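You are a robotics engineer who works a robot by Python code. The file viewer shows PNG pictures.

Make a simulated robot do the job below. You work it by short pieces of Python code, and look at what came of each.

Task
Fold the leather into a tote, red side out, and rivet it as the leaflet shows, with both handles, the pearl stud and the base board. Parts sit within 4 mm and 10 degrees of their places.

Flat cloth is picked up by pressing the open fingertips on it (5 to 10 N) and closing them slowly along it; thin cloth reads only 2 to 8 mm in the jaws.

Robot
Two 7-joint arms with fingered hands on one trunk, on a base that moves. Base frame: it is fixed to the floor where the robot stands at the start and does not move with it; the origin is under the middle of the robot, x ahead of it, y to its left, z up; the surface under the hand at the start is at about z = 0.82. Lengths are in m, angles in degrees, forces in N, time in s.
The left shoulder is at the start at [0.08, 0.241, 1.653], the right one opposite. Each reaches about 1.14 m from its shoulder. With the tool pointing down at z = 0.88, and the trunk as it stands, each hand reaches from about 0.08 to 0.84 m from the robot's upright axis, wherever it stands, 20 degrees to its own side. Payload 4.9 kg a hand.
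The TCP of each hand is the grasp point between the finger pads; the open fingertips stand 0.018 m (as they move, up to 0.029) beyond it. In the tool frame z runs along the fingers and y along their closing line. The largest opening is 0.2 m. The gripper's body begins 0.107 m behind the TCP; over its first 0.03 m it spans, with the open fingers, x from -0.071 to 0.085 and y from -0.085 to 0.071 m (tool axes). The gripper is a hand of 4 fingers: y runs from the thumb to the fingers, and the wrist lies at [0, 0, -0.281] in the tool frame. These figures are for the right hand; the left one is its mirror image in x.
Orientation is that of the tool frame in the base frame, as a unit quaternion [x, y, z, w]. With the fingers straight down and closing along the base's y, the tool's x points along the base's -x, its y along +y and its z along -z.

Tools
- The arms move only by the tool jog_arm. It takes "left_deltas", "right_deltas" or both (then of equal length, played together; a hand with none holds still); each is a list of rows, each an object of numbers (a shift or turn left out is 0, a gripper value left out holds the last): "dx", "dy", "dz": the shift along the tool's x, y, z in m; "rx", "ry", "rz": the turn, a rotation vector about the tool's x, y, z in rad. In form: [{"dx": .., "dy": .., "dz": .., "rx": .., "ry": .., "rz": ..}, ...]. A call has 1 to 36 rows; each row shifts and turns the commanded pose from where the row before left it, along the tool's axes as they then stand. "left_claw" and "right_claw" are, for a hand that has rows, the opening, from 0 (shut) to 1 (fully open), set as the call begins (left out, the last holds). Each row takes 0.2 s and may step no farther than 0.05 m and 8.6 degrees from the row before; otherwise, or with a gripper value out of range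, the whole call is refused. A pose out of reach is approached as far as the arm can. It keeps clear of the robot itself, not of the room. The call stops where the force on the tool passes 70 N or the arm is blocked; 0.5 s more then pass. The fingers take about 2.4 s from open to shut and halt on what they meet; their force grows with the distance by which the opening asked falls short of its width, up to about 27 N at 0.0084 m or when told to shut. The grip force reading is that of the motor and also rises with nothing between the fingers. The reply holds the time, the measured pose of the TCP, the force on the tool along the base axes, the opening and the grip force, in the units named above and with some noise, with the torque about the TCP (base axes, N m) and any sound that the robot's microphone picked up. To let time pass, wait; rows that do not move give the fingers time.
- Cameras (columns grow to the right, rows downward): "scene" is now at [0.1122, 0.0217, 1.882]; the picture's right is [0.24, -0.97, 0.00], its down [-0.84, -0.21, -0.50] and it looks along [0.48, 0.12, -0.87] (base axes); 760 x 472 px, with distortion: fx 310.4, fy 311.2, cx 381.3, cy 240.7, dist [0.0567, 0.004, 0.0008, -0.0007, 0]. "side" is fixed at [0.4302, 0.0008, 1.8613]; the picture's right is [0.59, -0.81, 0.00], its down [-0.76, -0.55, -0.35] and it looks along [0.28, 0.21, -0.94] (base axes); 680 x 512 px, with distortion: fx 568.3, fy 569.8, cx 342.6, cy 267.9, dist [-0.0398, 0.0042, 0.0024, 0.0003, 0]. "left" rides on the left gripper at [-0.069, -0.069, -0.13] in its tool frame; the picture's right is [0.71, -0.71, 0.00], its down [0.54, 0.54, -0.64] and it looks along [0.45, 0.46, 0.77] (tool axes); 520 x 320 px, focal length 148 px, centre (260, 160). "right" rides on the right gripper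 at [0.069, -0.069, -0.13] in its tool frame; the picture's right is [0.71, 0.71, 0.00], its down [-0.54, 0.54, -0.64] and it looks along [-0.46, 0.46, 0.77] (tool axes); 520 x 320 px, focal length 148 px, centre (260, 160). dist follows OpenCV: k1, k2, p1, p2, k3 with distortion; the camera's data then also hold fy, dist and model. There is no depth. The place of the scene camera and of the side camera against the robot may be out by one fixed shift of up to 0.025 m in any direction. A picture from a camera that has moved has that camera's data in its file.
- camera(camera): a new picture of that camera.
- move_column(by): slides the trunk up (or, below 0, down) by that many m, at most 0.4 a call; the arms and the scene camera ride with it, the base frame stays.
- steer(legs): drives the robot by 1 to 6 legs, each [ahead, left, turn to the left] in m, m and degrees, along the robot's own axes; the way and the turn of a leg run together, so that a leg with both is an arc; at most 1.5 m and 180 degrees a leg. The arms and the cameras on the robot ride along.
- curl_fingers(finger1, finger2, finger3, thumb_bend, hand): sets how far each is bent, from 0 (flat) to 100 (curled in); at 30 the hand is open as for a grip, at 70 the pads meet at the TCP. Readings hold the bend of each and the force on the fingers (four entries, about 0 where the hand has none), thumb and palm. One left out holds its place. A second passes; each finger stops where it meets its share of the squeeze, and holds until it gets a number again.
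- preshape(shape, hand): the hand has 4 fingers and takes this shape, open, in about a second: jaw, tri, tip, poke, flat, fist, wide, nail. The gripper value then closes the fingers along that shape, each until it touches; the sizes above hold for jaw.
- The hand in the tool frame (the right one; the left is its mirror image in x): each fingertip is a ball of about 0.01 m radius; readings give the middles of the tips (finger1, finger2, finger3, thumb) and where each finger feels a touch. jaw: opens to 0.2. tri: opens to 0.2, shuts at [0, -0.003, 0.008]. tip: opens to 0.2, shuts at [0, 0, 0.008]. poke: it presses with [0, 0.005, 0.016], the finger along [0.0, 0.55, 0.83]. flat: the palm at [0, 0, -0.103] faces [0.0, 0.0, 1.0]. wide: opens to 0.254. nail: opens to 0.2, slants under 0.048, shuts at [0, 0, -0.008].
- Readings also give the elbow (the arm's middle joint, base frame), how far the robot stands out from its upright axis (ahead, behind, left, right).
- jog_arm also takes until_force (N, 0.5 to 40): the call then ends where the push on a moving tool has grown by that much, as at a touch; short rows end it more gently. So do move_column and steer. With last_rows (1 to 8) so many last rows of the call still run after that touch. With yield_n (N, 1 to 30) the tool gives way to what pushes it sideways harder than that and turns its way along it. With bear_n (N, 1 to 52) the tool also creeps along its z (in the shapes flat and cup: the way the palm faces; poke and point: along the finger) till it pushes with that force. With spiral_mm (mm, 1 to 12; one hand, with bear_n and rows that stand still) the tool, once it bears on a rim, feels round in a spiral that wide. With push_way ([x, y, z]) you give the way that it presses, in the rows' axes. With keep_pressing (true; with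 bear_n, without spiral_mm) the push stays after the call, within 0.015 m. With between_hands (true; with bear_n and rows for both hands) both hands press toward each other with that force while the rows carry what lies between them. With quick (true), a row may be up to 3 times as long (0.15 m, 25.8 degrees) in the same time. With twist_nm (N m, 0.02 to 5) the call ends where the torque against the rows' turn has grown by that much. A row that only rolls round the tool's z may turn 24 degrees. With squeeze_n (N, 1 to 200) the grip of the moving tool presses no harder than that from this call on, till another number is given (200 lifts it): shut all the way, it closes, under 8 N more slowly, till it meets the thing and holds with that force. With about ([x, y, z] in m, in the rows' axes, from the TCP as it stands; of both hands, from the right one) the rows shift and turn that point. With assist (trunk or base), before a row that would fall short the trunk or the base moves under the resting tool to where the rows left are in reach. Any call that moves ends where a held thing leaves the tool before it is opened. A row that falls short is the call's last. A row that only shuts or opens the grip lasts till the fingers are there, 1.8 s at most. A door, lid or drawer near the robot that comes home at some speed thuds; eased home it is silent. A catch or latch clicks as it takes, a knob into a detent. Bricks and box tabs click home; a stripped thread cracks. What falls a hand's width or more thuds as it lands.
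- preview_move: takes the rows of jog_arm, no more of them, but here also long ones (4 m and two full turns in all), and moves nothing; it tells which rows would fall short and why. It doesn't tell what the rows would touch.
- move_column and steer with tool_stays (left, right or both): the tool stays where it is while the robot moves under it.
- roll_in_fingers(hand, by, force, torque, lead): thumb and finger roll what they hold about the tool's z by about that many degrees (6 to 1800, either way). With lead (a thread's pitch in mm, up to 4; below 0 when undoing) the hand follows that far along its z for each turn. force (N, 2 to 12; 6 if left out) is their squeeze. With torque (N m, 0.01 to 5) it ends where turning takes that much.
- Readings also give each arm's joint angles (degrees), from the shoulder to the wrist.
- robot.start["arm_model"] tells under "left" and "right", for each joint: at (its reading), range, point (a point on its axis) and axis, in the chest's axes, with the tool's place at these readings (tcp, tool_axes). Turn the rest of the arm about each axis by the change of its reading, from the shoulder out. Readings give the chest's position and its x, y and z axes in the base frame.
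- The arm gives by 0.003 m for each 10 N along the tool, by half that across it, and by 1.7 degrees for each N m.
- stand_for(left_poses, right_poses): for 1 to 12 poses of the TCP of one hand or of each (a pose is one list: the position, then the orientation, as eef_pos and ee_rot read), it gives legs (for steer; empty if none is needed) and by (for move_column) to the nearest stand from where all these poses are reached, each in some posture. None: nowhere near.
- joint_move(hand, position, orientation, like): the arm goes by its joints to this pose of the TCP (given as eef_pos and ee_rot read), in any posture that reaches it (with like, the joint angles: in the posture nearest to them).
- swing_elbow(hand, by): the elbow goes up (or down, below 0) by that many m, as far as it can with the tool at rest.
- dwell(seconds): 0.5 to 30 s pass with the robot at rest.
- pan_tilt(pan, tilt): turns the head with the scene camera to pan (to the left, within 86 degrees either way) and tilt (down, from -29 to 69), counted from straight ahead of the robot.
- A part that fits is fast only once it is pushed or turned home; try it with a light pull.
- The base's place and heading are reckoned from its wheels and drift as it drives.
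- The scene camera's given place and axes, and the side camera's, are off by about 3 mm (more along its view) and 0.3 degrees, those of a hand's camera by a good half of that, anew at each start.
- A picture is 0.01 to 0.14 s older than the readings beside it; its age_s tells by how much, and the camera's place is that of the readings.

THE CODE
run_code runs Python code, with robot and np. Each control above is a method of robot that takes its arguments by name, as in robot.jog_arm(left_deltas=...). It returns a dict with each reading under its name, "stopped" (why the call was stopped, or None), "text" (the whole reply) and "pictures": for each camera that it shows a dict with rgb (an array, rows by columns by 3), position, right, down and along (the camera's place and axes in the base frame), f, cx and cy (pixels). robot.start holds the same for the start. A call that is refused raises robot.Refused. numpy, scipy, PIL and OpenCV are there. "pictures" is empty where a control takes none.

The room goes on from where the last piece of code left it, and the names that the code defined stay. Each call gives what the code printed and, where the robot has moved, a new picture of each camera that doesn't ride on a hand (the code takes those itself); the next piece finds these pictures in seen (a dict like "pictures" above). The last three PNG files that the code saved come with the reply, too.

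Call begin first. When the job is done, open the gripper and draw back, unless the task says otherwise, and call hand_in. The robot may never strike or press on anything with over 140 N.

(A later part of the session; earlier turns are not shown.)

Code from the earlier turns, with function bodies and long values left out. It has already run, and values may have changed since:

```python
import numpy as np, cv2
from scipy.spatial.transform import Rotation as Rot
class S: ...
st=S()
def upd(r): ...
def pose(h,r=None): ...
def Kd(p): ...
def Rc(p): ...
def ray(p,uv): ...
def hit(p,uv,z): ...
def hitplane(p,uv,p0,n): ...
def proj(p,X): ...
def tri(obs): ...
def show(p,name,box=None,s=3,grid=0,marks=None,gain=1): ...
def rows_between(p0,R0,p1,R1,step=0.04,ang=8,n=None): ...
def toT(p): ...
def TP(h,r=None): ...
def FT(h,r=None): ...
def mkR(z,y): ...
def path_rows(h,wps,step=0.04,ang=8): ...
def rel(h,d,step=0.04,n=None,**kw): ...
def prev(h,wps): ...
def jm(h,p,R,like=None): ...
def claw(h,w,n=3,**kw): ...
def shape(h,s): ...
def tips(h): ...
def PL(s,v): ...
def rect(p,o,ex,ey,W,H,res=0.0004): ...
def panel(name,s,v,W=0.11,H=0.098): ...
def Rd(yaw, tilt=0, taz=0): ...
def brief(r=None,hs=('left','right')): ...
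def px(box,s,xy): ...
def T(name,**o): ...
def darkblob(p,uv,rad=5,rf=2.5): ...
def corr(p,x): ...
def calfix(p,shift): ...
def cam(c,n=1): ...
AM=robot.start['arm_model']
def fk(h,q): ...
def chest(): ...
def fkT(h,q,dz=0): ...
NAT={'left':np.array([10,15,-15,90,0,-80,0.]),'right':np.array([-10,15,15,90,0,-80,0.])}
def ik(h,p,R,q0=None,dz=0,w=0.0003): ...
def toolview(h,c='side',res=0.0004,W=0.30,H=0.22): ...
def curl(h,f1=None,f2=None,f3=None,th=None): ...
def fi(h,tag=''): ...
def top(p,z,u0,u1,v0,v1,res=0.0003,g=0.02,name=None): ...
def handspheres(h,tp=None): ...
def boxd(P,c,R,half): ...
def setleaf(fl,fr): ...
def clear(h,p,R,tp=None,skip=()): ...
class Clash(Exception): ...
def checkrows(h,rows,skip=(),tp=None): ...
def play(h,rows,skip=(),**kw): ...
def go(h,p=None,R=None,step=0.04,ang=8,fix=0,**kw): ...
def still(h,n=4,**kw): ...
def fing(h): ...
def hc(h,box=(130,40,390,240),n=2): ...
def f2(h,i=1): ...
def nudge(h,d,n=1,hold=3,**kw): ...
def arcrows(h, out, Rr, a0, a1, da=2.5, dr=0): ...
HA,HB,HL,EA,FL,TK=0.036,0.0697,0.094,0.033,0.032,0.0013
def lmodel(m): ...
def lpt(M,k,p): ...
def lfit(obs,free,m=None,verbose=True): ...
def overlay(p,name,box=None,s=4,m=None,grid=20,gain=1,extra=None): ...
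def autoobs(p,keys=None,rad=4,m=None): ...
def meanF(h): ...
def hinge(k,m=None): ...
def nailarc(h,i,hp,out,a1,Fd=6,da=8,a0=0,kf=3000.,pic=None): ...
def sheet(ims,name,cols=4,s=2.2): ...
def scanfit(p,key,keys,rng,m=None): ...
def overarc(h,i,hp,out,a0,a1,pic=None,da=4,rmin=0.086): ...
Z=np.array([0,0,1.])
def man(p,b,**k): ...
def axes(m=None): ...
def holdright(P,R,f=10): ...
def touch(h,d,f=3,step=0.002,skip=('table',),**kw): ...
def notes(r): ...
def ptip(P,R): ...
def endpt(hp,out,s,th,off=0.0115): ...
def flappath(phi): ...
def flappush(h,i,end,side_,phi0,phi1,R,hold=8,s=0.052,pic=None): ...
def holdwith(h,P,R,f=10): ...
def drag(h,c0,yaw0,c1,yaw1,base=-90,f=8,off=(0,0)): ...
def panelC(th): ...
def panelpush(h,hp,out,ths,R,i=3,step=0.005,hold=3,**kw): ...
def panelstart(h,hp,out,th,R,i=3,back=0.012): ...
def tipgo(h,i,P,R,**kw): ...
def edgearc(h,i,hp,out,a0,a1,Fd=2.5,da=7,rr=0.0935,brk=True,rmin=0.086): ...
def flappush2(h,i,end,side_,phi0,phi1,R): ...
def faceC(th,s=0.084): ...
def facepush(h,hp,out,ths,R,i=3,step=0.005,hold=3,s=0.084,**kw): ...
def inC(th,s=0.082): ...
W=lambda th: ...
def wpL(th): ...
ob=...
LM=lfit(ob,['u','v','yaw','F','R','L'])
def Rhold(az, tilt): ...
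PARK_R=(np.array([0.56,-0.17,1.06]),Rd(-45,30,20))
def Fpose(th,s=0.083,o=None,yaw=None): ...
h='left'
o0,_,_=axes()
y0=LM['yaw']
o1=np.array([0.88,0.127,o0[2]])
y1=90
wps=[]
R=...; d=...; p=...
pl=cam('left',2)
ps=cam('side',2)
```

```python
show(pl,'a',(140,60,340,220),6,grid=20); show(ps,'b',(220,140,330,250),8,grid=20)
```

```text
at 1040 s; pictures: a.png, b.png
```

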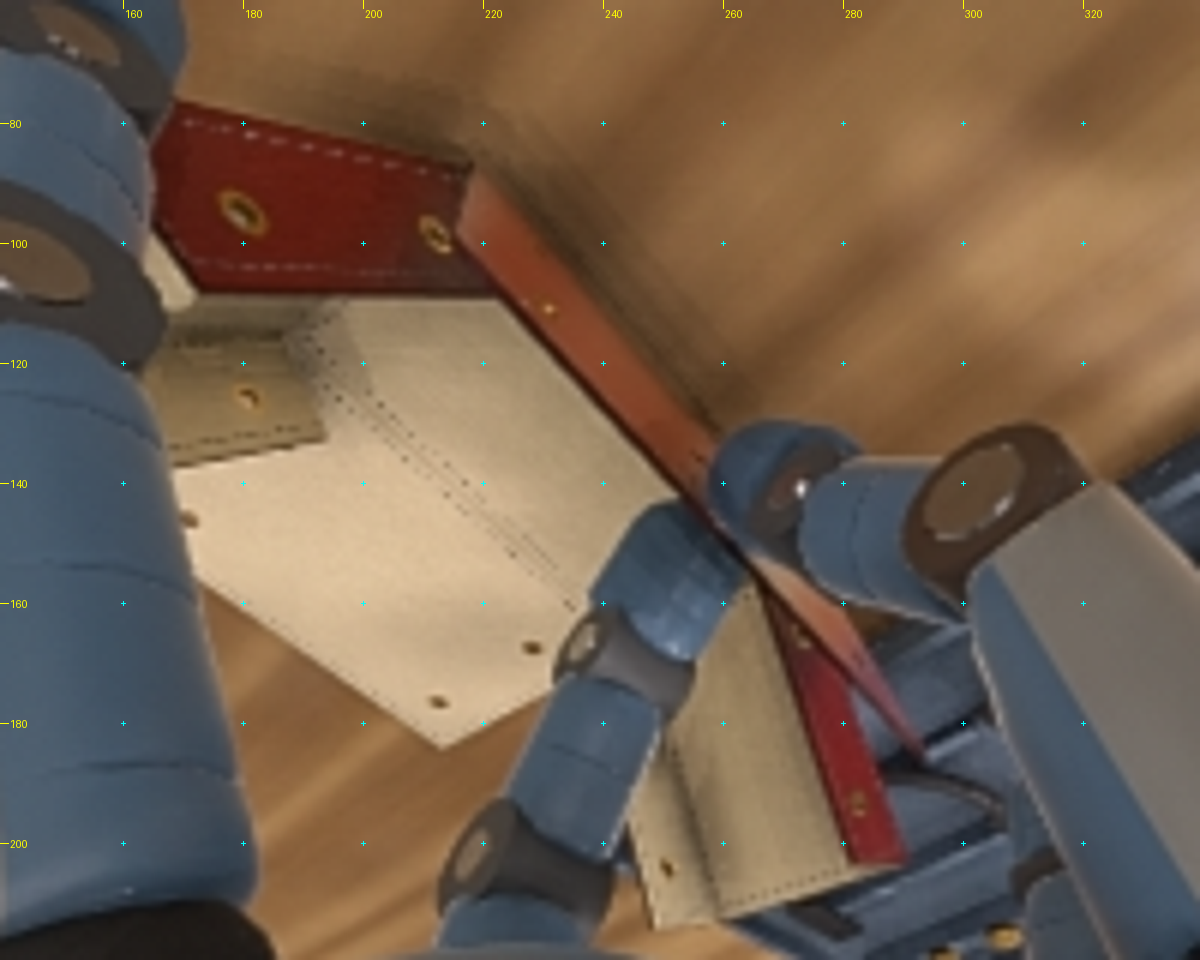

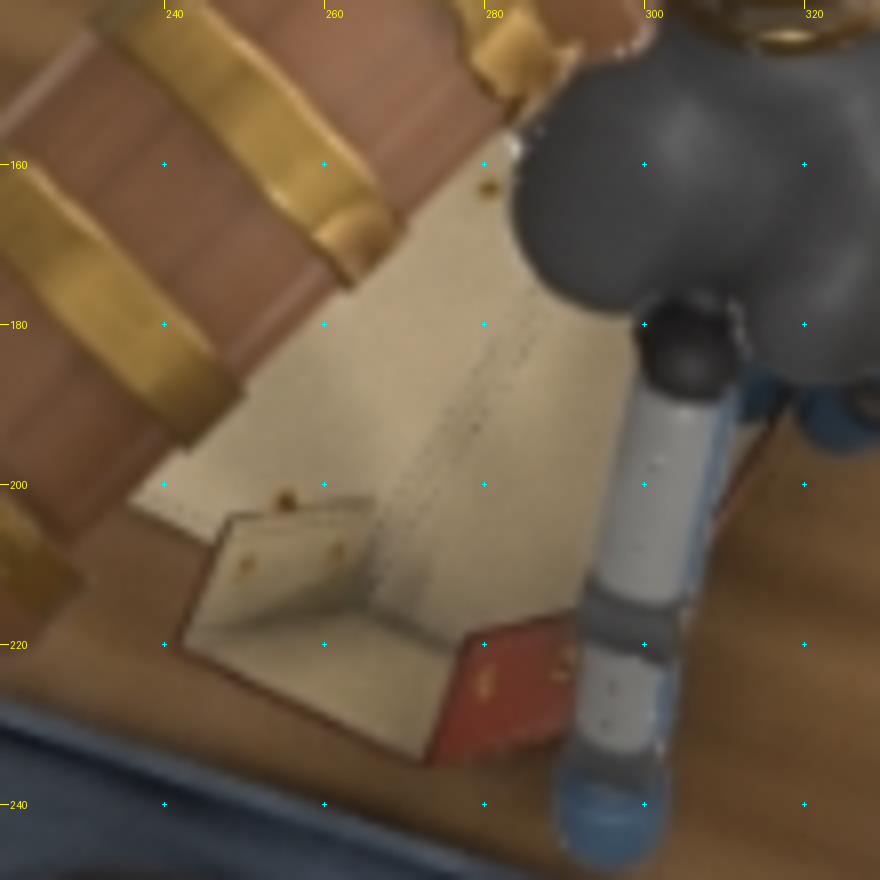

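```python
ob=man(pl,((140,60),6),RF_U=(241,213),RF_L=(436,233),RB_L=(248,398),B_UR=(189,519),B_LL=(533,649),B_UL=(438,702),B_cL=(442,748),LB_U=(667,868),LF_U=(857,803),LF_L=(802,640),F_UR=(548,308),F_cR=(458,228),F_cL=(925,760),L_cB=(718,920),LB_cU=(655,930),RB_cL=(326,440),RF_cU=(200,294))
ob+=man(ps,((220,140),8),B_LR=(489,188),B_LL=(286,500),B_cL=(128,499),LB_U=(246,566),LB_L=(336,551),LF_U=(485,683),L_cB=(180,646),L_cF=(428,764),LB_cU=(229,516),LF_cU=(468,636))
m=lfit(ob,['u','v','z','yaw','roll','pitch','F','B','L','R','LF','LB','RF','RB'],dict(LM,roll=0,pitch=0))
overlay(pl,'a',(140,60,340,220),6,m=m); overlay(ps,'b',(220,140,330,250),8,m=m)
```

```text
{'u': 0.8872, 'v': 0.1451, 'z': 0.8243, 'yaw': 81.5, 'roll': 0.1, 'pitch': 2.4, 'F': 72.8, 'B': 2.2, 'L': 55.0, 'R': 61.1, 'LF': 96.9, 'LB': 86.2, 'RF': 95.1, 'RB': 86.5} err [ 0.2  0.5  0.2  0.5  0.2  0.1  0.3  0.4  0.2  0.5  0.4  0.6  0.8  0.4  0.2  0.1  0.3  1.1  0.5 13.8  0.2  0.4  0.3  0.5  0.1  0.6  0.2]
at 1040 s; pictures: a.png, b.png
```

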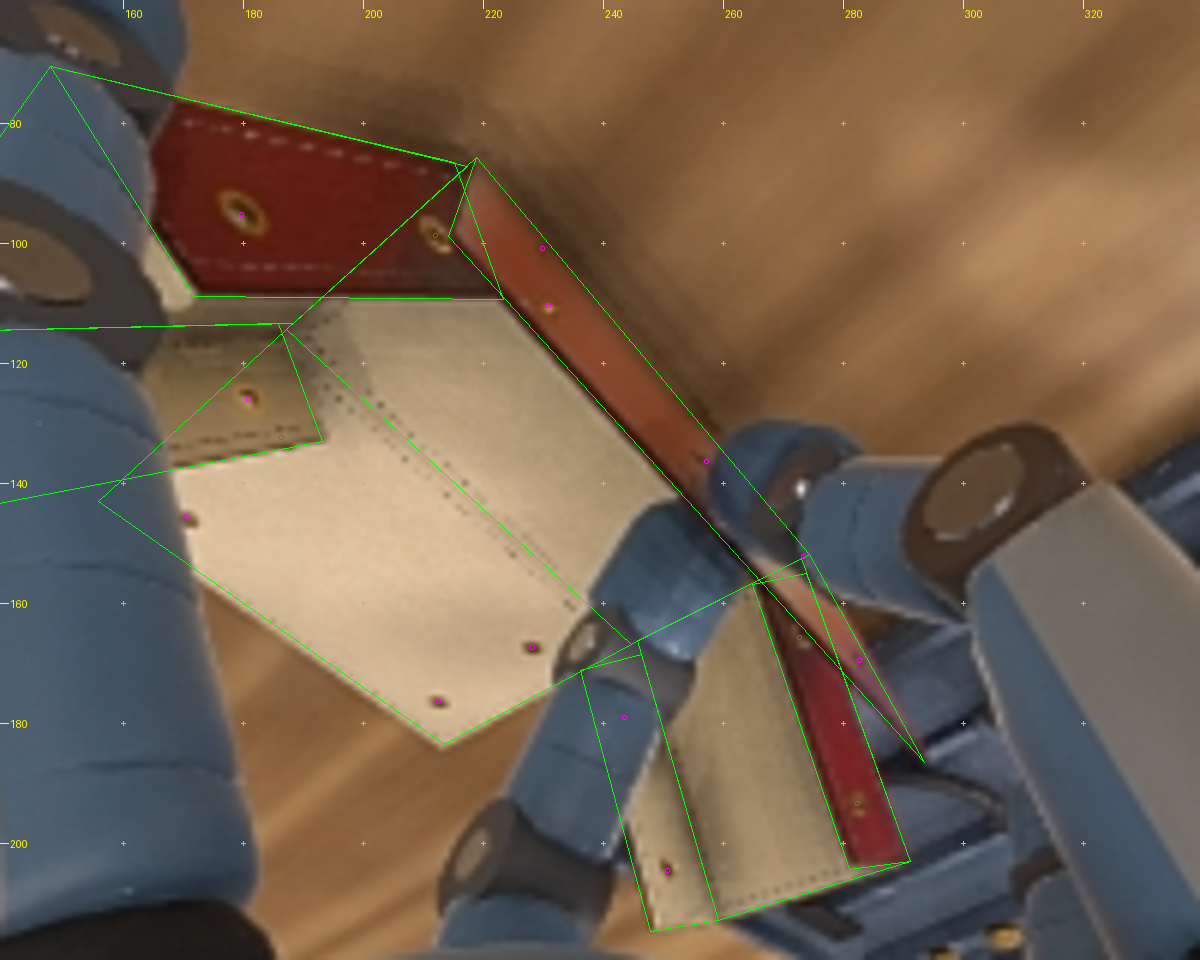

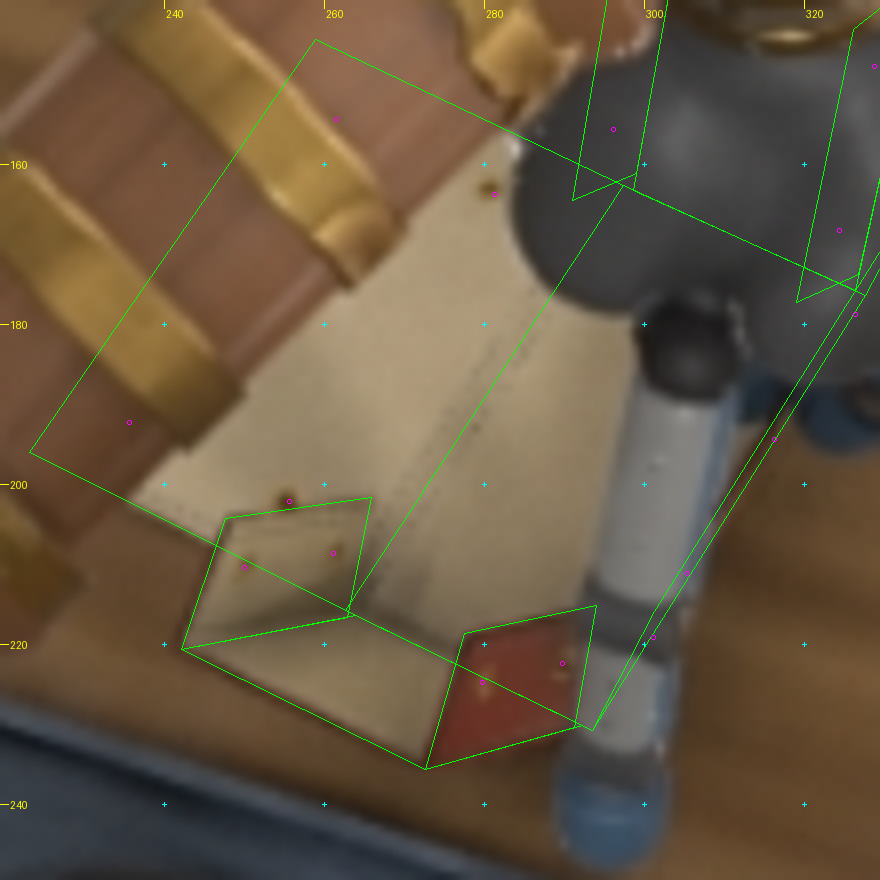

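```python
h='left'
LM.update({k:v for k,v in m.items() if k not in('roll','pitch','z')}); LM['B']=0
def spin(h,c,deg,d=(0,0,0),n=None,**kw):
    p0,R0=TP(h); c=np.array([c[0],c[1],0.]); n=n or max(2,int(abs(deg)/3)+1,int(np.linalg.norm(d)/0.008)); wps=[]
    for f in np.linspace(0,1,n+1)[1:]:
        Q=Rot.from_euler('z',deg*f,degrees=True); wps.append((c+Q.apply(p0-c)+np.array(d)*f,Q*R0))
    return play(h,path_rows(h,wps)+[dict(dx=0)]*3,**kw)
spin(h,(0.887,0.152),11,(-0.005,0,-0.002)); fing(h)
claw(h,0.024,n=6); fing(h)
pl=cam('left',2); ps=cam('side',2)
LM.update(u=0.882,yaw=91,F=68)
overlay(pl,'a',(140,60,340,220),6); overlay(ps,'b',(220,140,330,250),8)
```

```text
ff [0.4, 6.7, 0.1, 0.0, 6.3, 0.1] w 0.0001 gf 5.8 meanF [0.6 0.3 0.2] p [0.8881 0.0887 0.9094] tips [[0.8859, 0.0971, 0.9005], [0.8902, 0.0792, 0.9011]] touch [[0.9997, 0.1202, 0.904], [0.8874, 0.0895, 0.8982], None, [0.8895, 0.0862, 0.9027]]
  ff [0.0, 0.0, 0.0, 0.1, 0.0, 0.0] w 0.0235 gf 0.1 meanF [-0.   0.  -0.1] p [0.888  0.0887 0.9093] tips [[0.8841, 0.1098, 0.9029], [0.892, 0.068, 0.9011]] touch []
at 1044 s; pictures: scene, side, a.png, b.png
```

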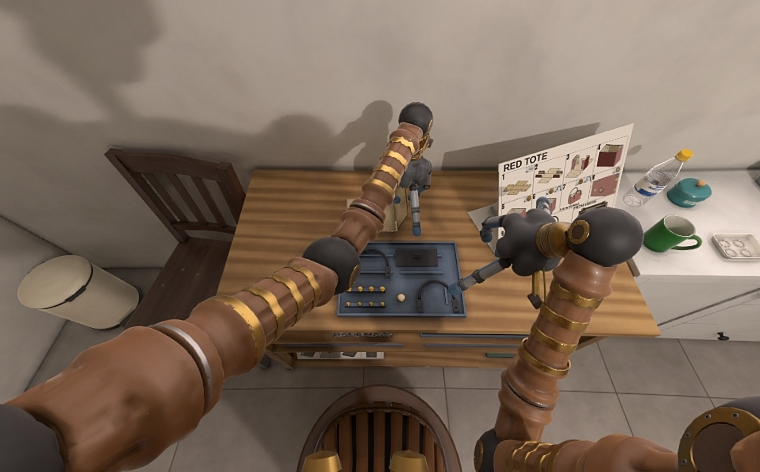

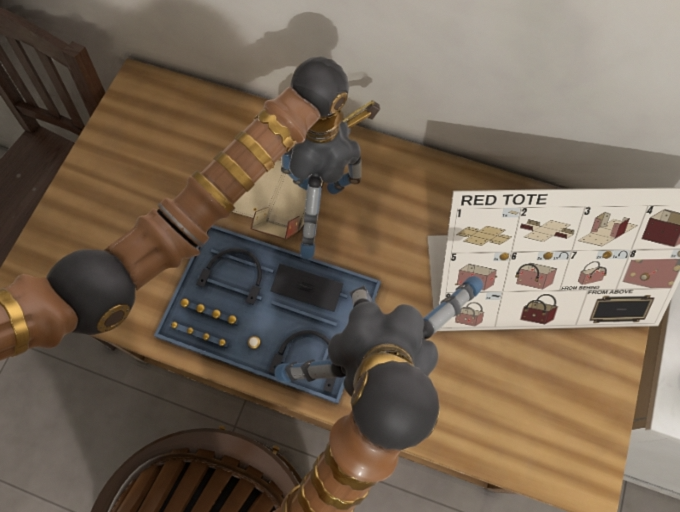

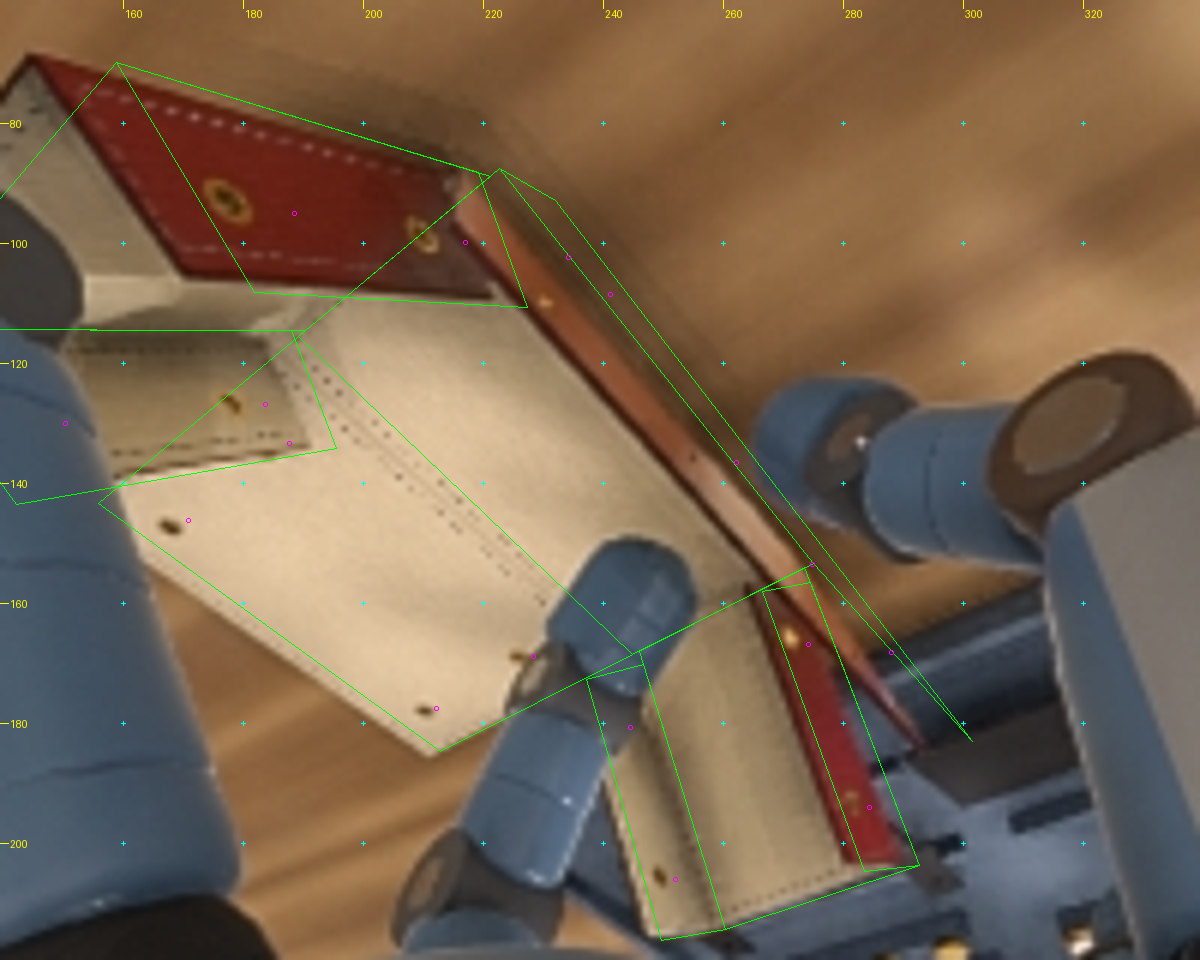

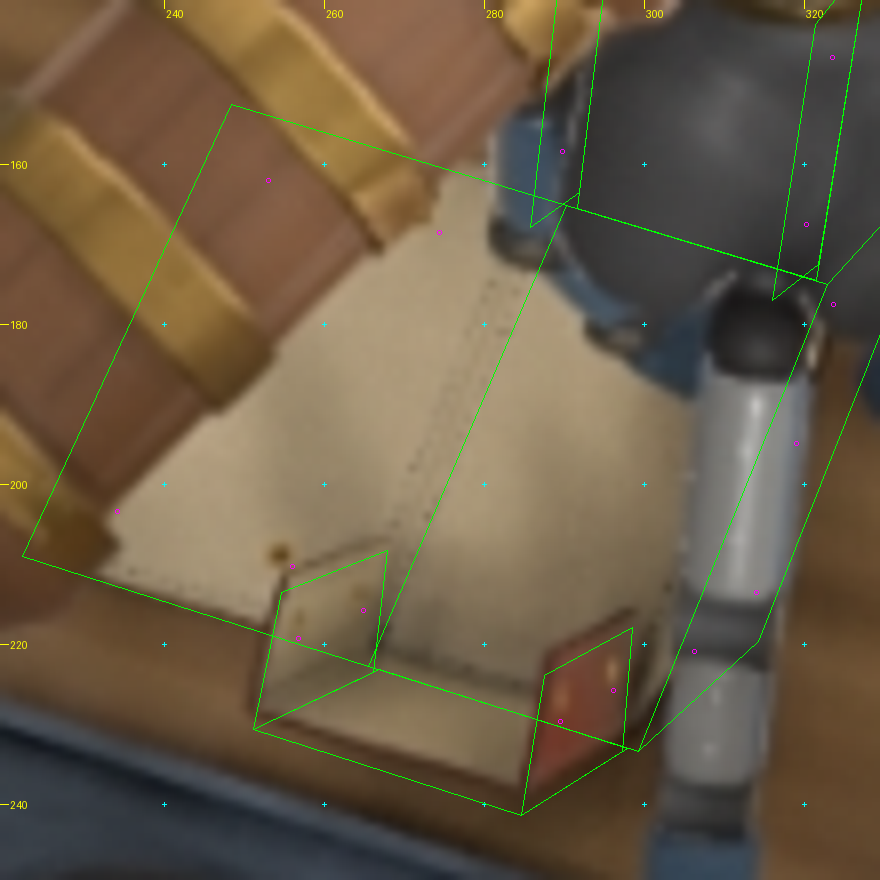

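```python
h='left'
ob=man(pl,((140,60),6),RF_U=(228,201),RF_L=(422,235),RB_L=(232,402),B_UR=(169,526),B_LL=(517,657),B_UL=(424,710),B_cL=(428,757),LB_U=(660,877),LF_U=(851,803),LF_L=(790,637),F_UR=(544,302),F_C=(693,457),F_cR=(456,220),F_cL=(922,748),R_cF=(31,54),RF_cU=(184,276))
ob+=man(ps,((220,140),8),B_LL=(279,555),LB_U=(299,619),LF_U=(561,700),LF_L=(612,668),L_cB=(250,711),L_cF=(523,793))
LM=lfit(ob,['u','v','yaw','F','L','R','LF','LB','RF','RB'])
p,R,d=Fpose(LM['F'],0.081); go(h,p,R,step=0.005,ang=4,fix=1)
claw(h,0,n=9,squeeze_n=2.5); fing(h)
play(h,path_rows(h,[Fpose(t,0.081)[:2] for t in np.linspace(LM['F'],90,8)[1:]])+[dict(dx=0)]*3); fing(h)
o,a,b=axes(); H=o+HA*a
def rollpose(phi,pitch,s=0.081,dr=-0.0005):
    f=np.radians(phi); d=a*np.sin(f)+Z*np.cos(f); P=H+(0.072+dr)*(-a*np.cos(f)+Z*np.sin(f))+(s+dr)*d
    g=np.radians(pitch); R=mkR(-(a*np.sin(g)+Z*np.cos(g)),a*np.cos(g)-Z*np.sin(g))
    return P-R.apply([0,0,0.008]),R
play(h,path_rows(h,[rollpose(t,t) for t in np.arange(2.5,45.1,2.5)])+[dict(dx=0)]*3); fing(h); brief(hs=h)
pl=cam('left',2); ps=cam('side',2)
def rolled(phi,**k):
    f=np.radians(phi); c=H+HA*(-a*np.cos(f)+Z*np.sin(f)); return dict(LM,u=c[0],v=c[1],z=c[2],roll=0,pitch=phi,B=phi,F=90,**k)
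overlay(pl,'a',(120,40,360,240),5,m=rolled(45)); overlay(ps,'b',(200,120,350,250),6,m=rolled(45))
```

```text
{'u': 0.8866, 'v': 0.1506, 'yaw': 92.3, 'F': 72.4, 'L': 54.6, 'R': 59.8, 'LF': 93.9, 'LB': 88.3, 'RF': 94.6, 'RB': 90.0} err [0.4 0.4 0.  0.1 0.3 0.1 0.4 0.3 0.6 0.1 0.5 0.6 0.1 0.2 1.6 0.8 0.7 0.7 0.3 0.2 0.4 0.7]
  ff [0.0, 3.4, 0.1, 0.1, 3.3, 0.1] w 0.0002 gf 2.4 meanF [-0.  -0.1  0.4] p [0.889  0.0875 0.9061] tips [[0.8881, 0.0976, 0.8998], [0.8893, 0.0805, 0.895]] touch [None, [0.8892, 0.0905, 0.8968], None, [0.8892, 0.0877, 0.8976]]
  ff [0.0, 2.9, 0.1, 0.0, 3.2, 0.0] w 0.0002 gf 2.2 meanF [ 0.2  0.1 -0.4] p [0.8877 0.1163 0.912 ] tips [[0.887, 0.1241, 0.9029], [0.8881, 0.1063, 0.9035]] touch [None, [0.8883, 0.1161, 0.903], None, [0.8883, 0.1147, 0.9027]]
  ff [0.1, 3.5, 0.1, 0.0, 3.6, 0.0] w 0.0002 gf 2.8 meanF [-0.3 -0.6  0. ] p [0.8856 0.1969 0.9345] tips [[0.8857, 0.1972, 0.9235], [0.8865, 0.1835, 0.935]] touch [None, [0.8865, 0.1898, 0.9261], None, [0.8862, 0.1914, 0.9317]]
t=1056.6 stopped=None
 left p=[0.8856 0.1969 0.9345] z=[ 0.021 -0.708 -0.706] y=[-0.031  0.705 -0.708] F=[-0.3 -0.4 -0.6] w=0.0002 gf=2.8 ff=[0.1, 3.5, 0.1, 0.0, 3.6, 0.0] J=[ -14   30   20   73   36 -101   96]
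at 1057 s; pictures: scene, side, a.png, b.png
```

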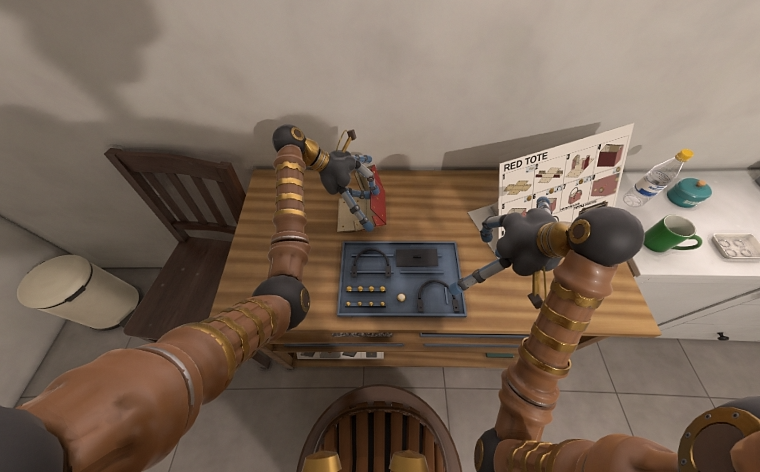

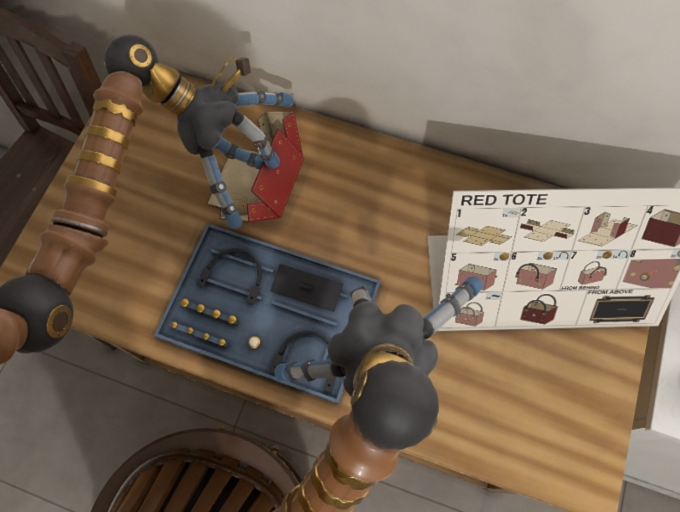

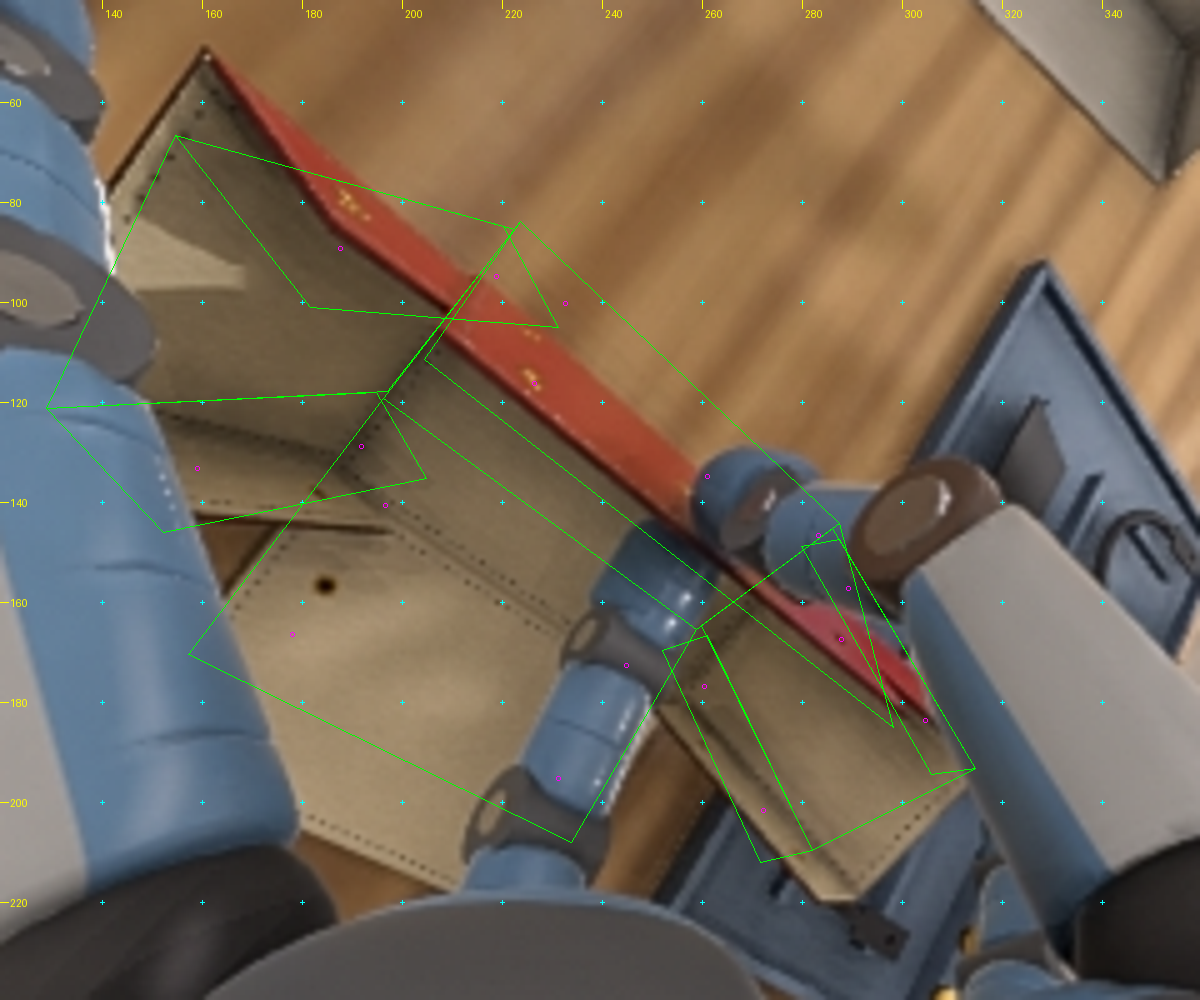

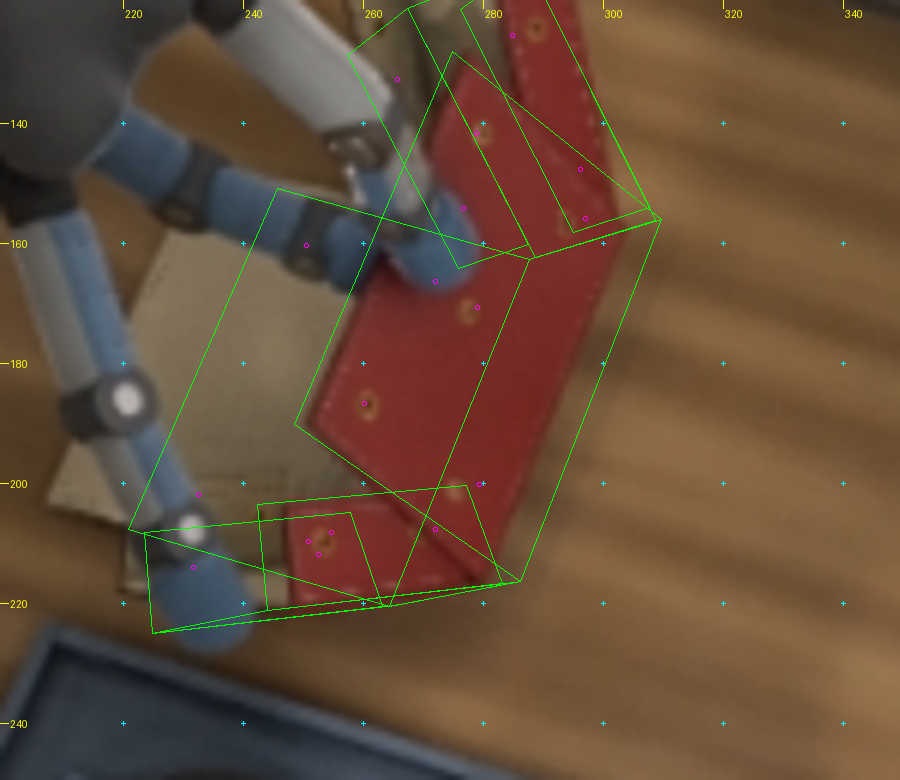

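```python
h='left'
ob=man(ps,((200,120),6),F_UL=(367,406),F_LL=(456,491),F_C=(468,313),F_UR=(483,135),F_LR=(567,221),RF_U=(537,28),LF_U=(324,543),F_cL=(307,427),B_cL=(48,501))
ob+=man(pl,((120,40),5),B_LR=(325,586),R_cF=(206,48),RF_cU=(335,230),RF_U=(352,205),F_UR=(532,380),RB_cL=(395,533))
m=lfit(ob,['u','v','z','yaw','roll','pitch','F','B','L','R'],rolled(45))
M=lmodel(m); print(np.array(M[2]['B']), np.array(M[2]['F']))
```

```text
{'u': 0.886, 'v': 0.1836, 'z': 0.8447, 'yaw': 91.9, 'roll': -0.4, 'pitch': 24.4, 'F': 95.6, 'B': 19.5, 'L': 54.6, 'R': 58.0} err [0.  0.4 0.2 0.5 1.1 0.4 0.  0.4 0.1 0.8 5.5 3.3 0.1 0.3 1.6]
[[0.8153 0.2139 0.8294]
 [0.812  0.3075 0.8214]
 [0.9514 0.3125 0.8222]
 [0.9546 0.2189 0.8302]] [[0.8175 0.1484 0.8592]
 [0.8153 0.1955 0.9406]
 [0.9547 0.2004 0.9414]
 [0.9568 0.1533 0.86  ]]
at 1057 s; pictures: none, as the robot has not moved
```

```python
h='left'
H=np.array([0.885,0.2185,0.8222]); tp=tips(h)[[1,3]].mean(0); e=tp-H; print(np.hypot(e@a,e@Z),np.degrees(np.arctan2(e@Z,e@a)))
def piv(ang,r,pitch):
    P=H+r*(a*np.cos(np.radians(ang))+Z*np.sin(np.radians(ang)))
    g=np.radians(pitch); R=mkR(-(a*np.sin(g)+Z*np.cos(g)),a*np.cos(g)-Z*np.sin(g))
    return P-R.apply([0,0,0.008]),R
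go(h,*piv(105,0.100,45),step=0.003)
play(h,path_rows(h,[piv(t,0.099,45+(105-t)*0.4) for t in np.arange(102.5,69,-2.5)])+[dict(dx=0)]*3); fing(h); brief(hs=h)
pl=cam('left',2); ps=cam('side',2)
overlay(pl,'a',(120,40,360,240),5,m=rolled(58)); overlay(ps,'b',(170,110,320,240),6,m=rolled(58))
```

```text
0.11069479091977692 104.75739244915079
  ff [0.0, 3.5, 0.0, 0.0, 3.8, 0.1] w 0.0002 gf 2.4 meanF [-0.5 -0.4 -0.2] p [0.8831 0.2587 0.9185] tips [[0.8829, 0.2555, 0.9065], [0.8836, 0.2472, 0.9236]] touch [None, [0.8839, 0.2507, 0.9119], None, [0.8833, 0.2532, 0.9166]]
t=1061.4 stopped=None
 left p=[0.8831 0.2587 0.9185] z=[ 0.034 -0.853 -0.52 ] y=[-0.017  0.52  -0.854] F=[-0.2 -0.8  0.1] w=0.0002 gf=2.4 ff=[0.0, 3.5, 0.0, 0.0, 3.8, 0.1] J=[  -8   31   26   64   45 -103   84]
at 1061 s; pictures: scene, side, a.png, b.png
```

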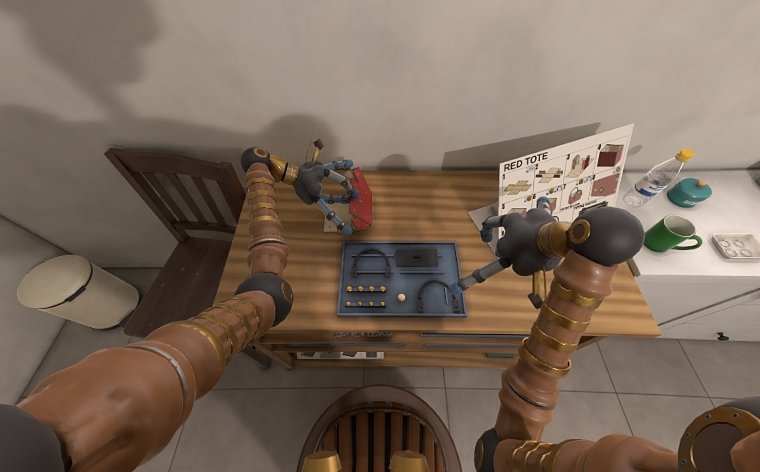

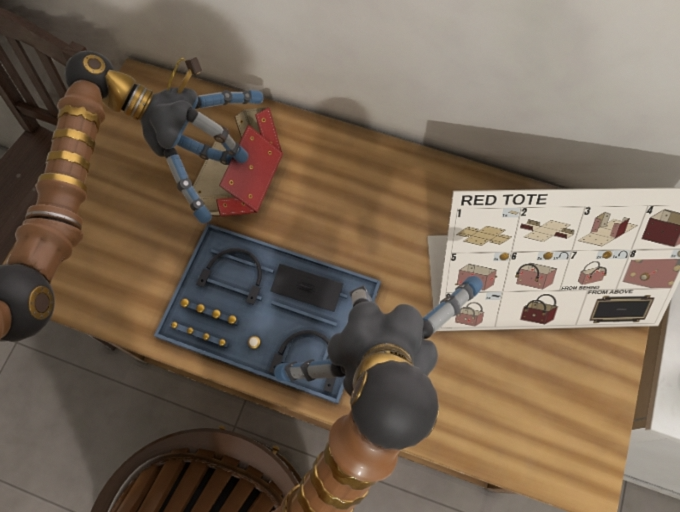

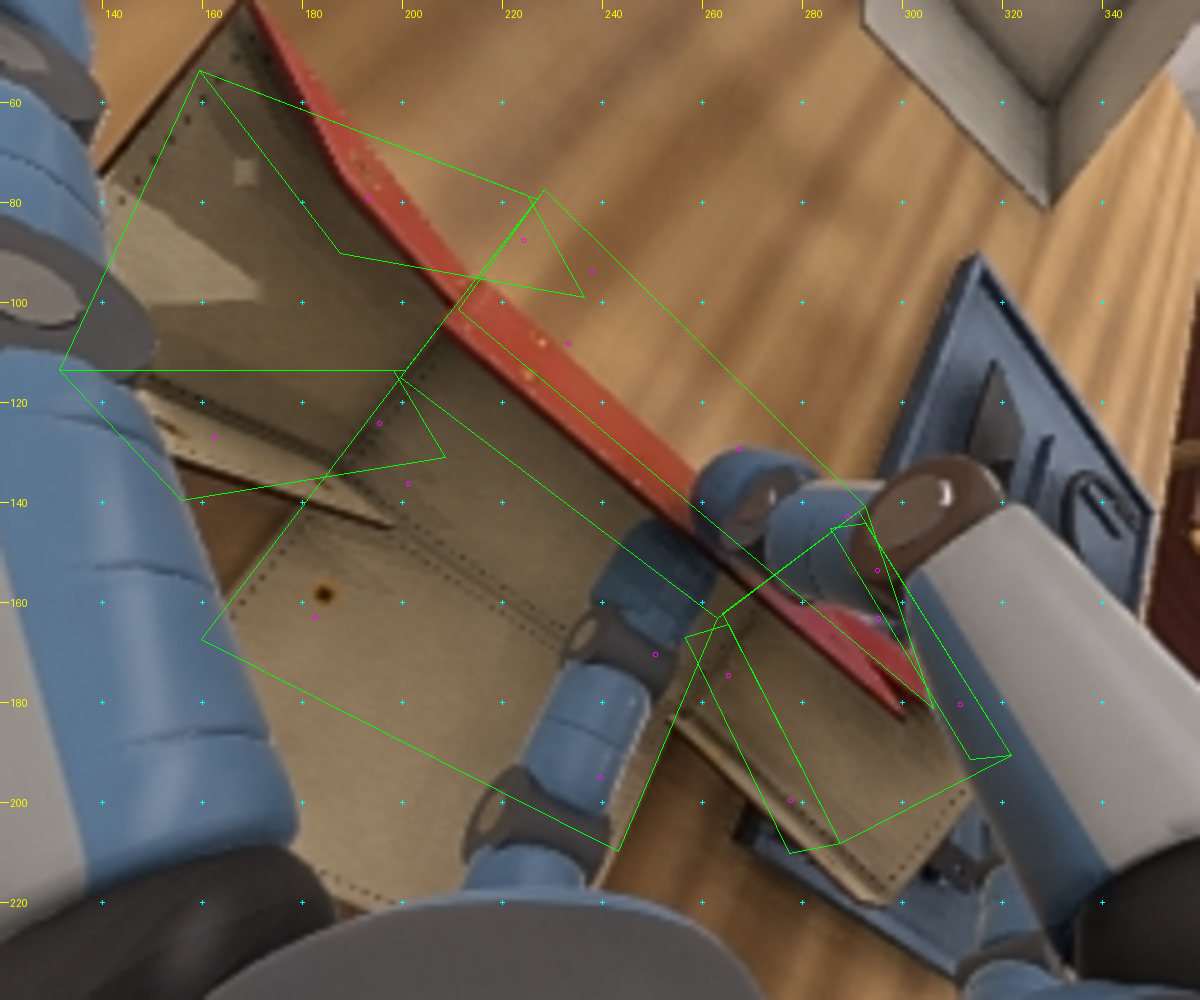

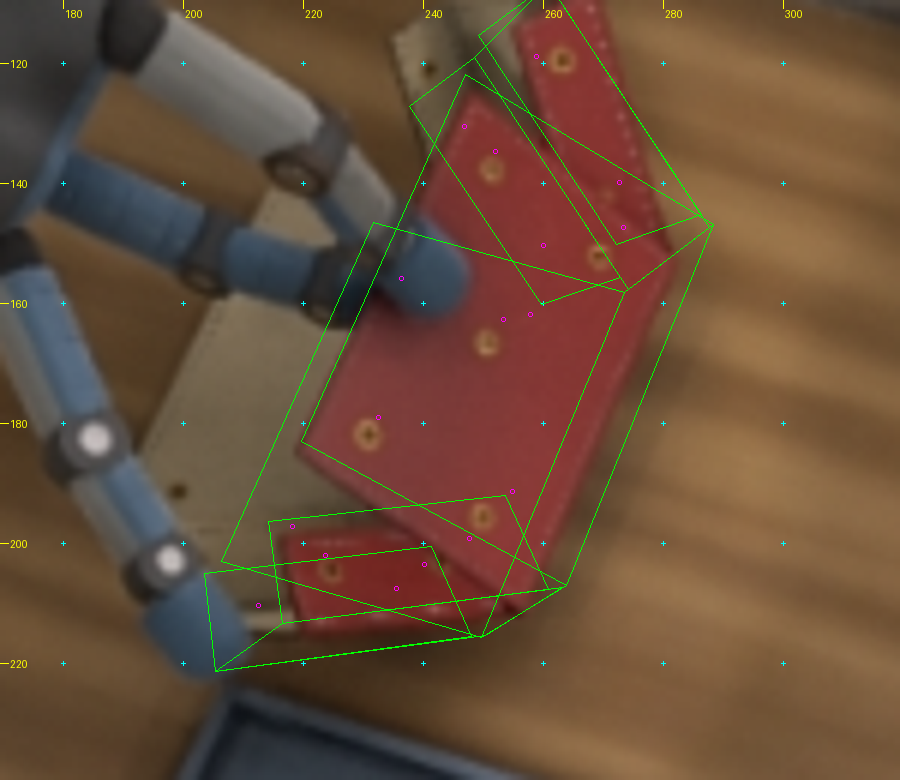

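```python
ob=man(ps,((170,110),6),F_UL=(368,435),F_LL=(483,516),F_C=(487,343),F_UR=(492,169),F_LR=(599,256),RF_U=(562,60),LF_U=(332,569),F_cL=(295,453),B_UL=(178,491),RB_U=(429,68),LF_cU=(281,535))
ob+=man(pl,((120,40),5),B_LR=(324,594),RF_cU=(340,175),F_UR=(530,376),RB_cL=(395,527),F_cL=(903,718),L_cB=(890,903))
m=lfit(ob,['u','v','z','yaw','roll','pitch','F','B','L','R','RF','LF'],rolled(45))
M=lmodel(m); print(np.array(M[2]['B']), np.array(M[2]['F']))
overlay(ps,'b',(170,90,320,240),6,m=m)
```

```text
{'u': 0.8843, 'v': 0.2293, 'z': 0.8394, 'yaw': 90.8, 'roll': -0.1, 'pitch': 27.5, 'F': 106.1, 'B': 24.0, 'L': 53.7, 'R': 57.6, 'RF': 119.1, 'LF': 115.7} err [0.5 0.3 0.3 0.2 0.2 0.3 0.2 0.8 0.1 0.5 0.2 0.3 0.2 0.6 0.1 0.1 0.5]
[[0.8142 0.2602 0.8227]
 [0.8129 0.354  0.8171]
 [0.9523 0.356  0.8172]
 [0.9536 0.2622 0.8228]] [[0.8151 0.1964 0.8559]
 [0.8141 0.2611 0.9241]
 [0.9535 0.2631 0.9242]
 [0.9545 0.1983 0.8561]]
at 1061 s; pictures: b.png
```

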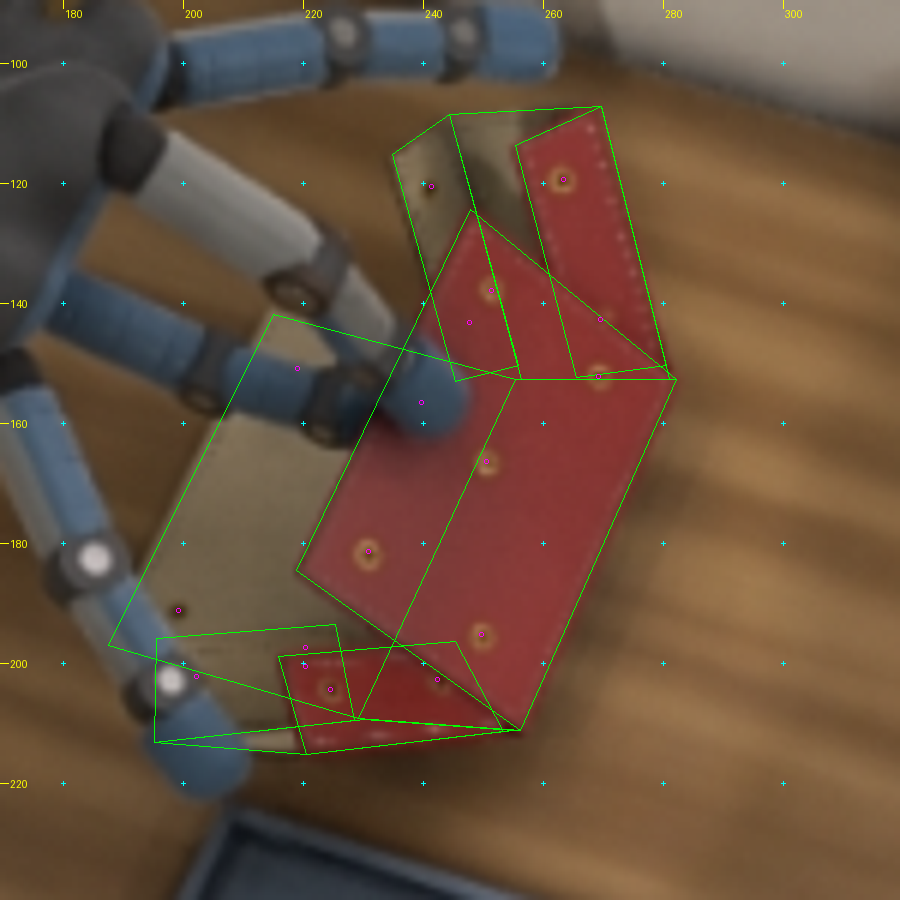

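```python
rel('left',(0,-0.004,0.007),step=0.003); fing('left')
h='right'
for i in range(3): curl(h,0,52,0,0)
print(st.r['right_fingertips'], [ (k,st.r[k]) for k in st.r if 'bend' in k])
tp2=np.array(st.r['right_fingertips'][1])
for az in (-90,-105,-120):
    R=Rhold(az,26); p=np.array([0.87,0.2,0.84])-R.apply(tp2)
    q,e,ea_=ik(h,p,R); print(az,p,q.round(0),round(e,4),round(ea_,1),{k:round(v,3) for k,v in clear(h,p,R).items()})
brief(hs=h)
```

```text
ff [0.1, 4.3, 0.1, 0.0, 4.1, 0.2] w 0.0002 gf 2.4 meanF [-0.4  0.2  0.1] p [0.884  0.255  0.9267] tips [[0.8838, 0.2517, 0.9147], [0.8852, 0.2426, 0.9309]] touch [None, [0.8842, 0.2455, 0.9205], None, [0.8842, 0.2484, 0.9257]]
[[0.1541, 0.0003, -0.0205], [0.0004, 0.0291, 0.0073], [-0.1492, 0.0005, -0.0154], [-0.0003, -0.0496, 0.0178]] [('left_bend', [13.0, 70.0, 13.0, 70.0]), ('right_bend', [0.0, 62.0, 0.0, 61.0])]
-90 [0.8696 0.2062 0.8694] [-12.  30.  20.  53.  54. -89.  81.] 0.0 0.0 {'wall': 0.061, 'table': -0.003, 'tray': 0.03, 'chairback': 0.397, 'cabinet': 0.526, 'leaflet': 0.077, 'leafbase': 0.142, 'trayin': 0.018, 'other': -0.002}
-105 [0.8712 0.2061 0.8694] [-14.  19.  16.  69.  58. -76.  95.] 0.0 0.0 {'wall': 0.069, 'table': -0.003, 'tray': 0.03, 'chairback': 0.397, 'cabinet': 0.534, 'leaflet': 0.079, 'leafbase': 0.158, 'trayin': 0.018, 'other': -0.008}
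-120 [0.8728 0.2056 0.8694] [-16.  11.  12.  80.  56. -60. 108.] 0.0 0.0 {'wall': 0.088, 'table': -0.003, 'tray': 0.03, 'chairback': 0.401, 'cabinet': 0.559, 'leaflet': 0.118, 'leafbase': 0.187, 'trayin': 0.018, 'other': -0.005}
t=1066.4 stopped=None
 right p=[ 0.624  -0.0999  1.0591] z=[ 0.468  0.168 -0.868] y=[0.595 0.666 0.45 ] F=[0.4 0.6 0.7] w=0.1508 gf=0.1 ff=[0.0, 0.0, 0.0, 0.0, 0.0, 0.0] J=[  37   -6  -20  147   17 -115  -51]
at 1066 s; pictures: scene, side
```

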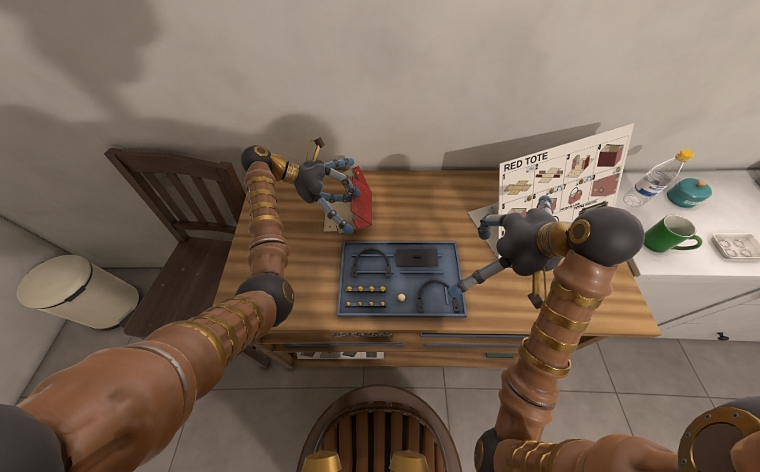

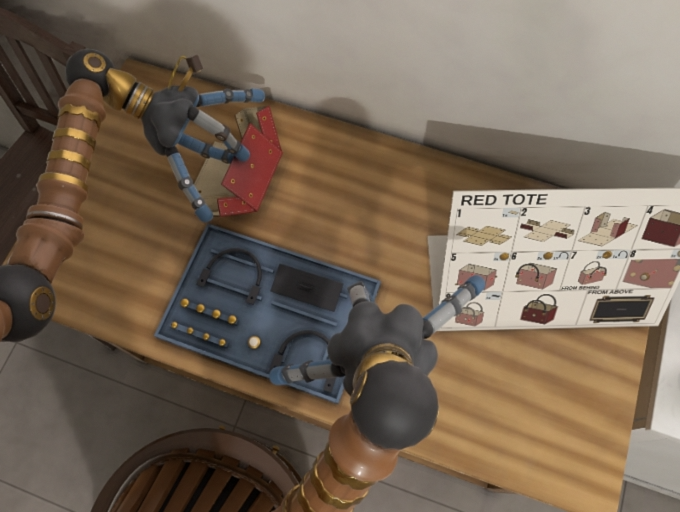

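```python
h='right'
still(h,1,squeeze_n=200)
go(h,(0.66,-0.03,1.06),Rd(-45,30,30))
shape(h,'jaw'); print(st.r['right_bend'],st.r['right_fingertips'])
for i in range(2):
    r=curl(h,0,52,0,0); print(st.r['right_bend'],st.r['right_fingertips'])
tp2=np.array(st.r['right_fingertips'][1])
for az in (-90,-105,-120):
    R=Rhold(az,26); p=np.array([0.87,0.2,0.84])-R.apply(tp2)
    q,e,ea_=ik(h,p,R); print(az,p,q.round(0),round(e,4),round(ea_,1),{k:round(v,3) for k,v in clear(h,p,R).items()})
brief(hs=h)
```

```text
[29.0, 31.0, 30.0, 30.0] [[0.1106, -0.0003, 0.0068], [-0.0011, 0.1081, 0.0072], [-0.11, 0.0, 0.008], [0.0007, -0.1099, 0.0088]]
[2.0, 45.0, 4.0, 3.0] [[0.1396, 0.0004, -0.0096], [0.0, 0.0706, 0.0139], [-0.1403, 0.0, -0.01], [-0.0001, -0.142, -0.0122]]
[1.0, 52.0, 4.0, 3.0] [[0.1396, 0.0004, -0.0096], [-0.0003, 0.0547, 0.0089], [-0.1403, 0.0, -0.01], [-0.0001, -0.142, -0.0122]]
-90 [0.8703 0.216  0.8931] [-14.  29.  19.  58.  55. -90.  85.] 0.0 0.0 {'wall': 0.075, 'table': 0.002, 'tray': 0.051, 'chairback': 0.373, 'cabinet': 0.535, 'leaflet': 0.078, 'leafbase': 0.167, 'trayin': 0.039, 'other': 0.014}
-105 [0.8744 0.2154 0.8931] [-15.  20.  16.  72.  58. -77.  98.] 0.0 0.0 {'wall': 0.077, 'table': 0.002, 'tray': 0.051, 'chairback': 0.375, 'cabinet': 0.543, 'leaflet': 0.085, 'leafbase': 0.182, 'trayin': 0.039, 'other': 0.013}
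-120 [0.8782 0.2137 0.8931] [-17.  12.  12.  83.  55. -61. 111.] 0.0 0.0 {'wall': 0.09, 'table': 0.002, 'tray': 0.051, 'chairback': 0.381, 'cabinet': 0.567, 'leaflet': 0.124, 'leafbase': 0.208, 'trayin': 0.04, 'other': -0.002}
t=1071.4 stopped=None
 right p=[ 0.6592 -0.0302  1.0587] z=[ 0.434  0.253 -0.864] y=[0.592 0.643 0.486] F=[ 0.6 -0.2  0.3] w=0.1843 gf=0.2 ff=[0.0, 0.0, 0.0, 0.0, 0.1, 0.0] J=[  32   -2  -26  142   18 -114  -40]
at 1071 s; pictures: scene, side
```

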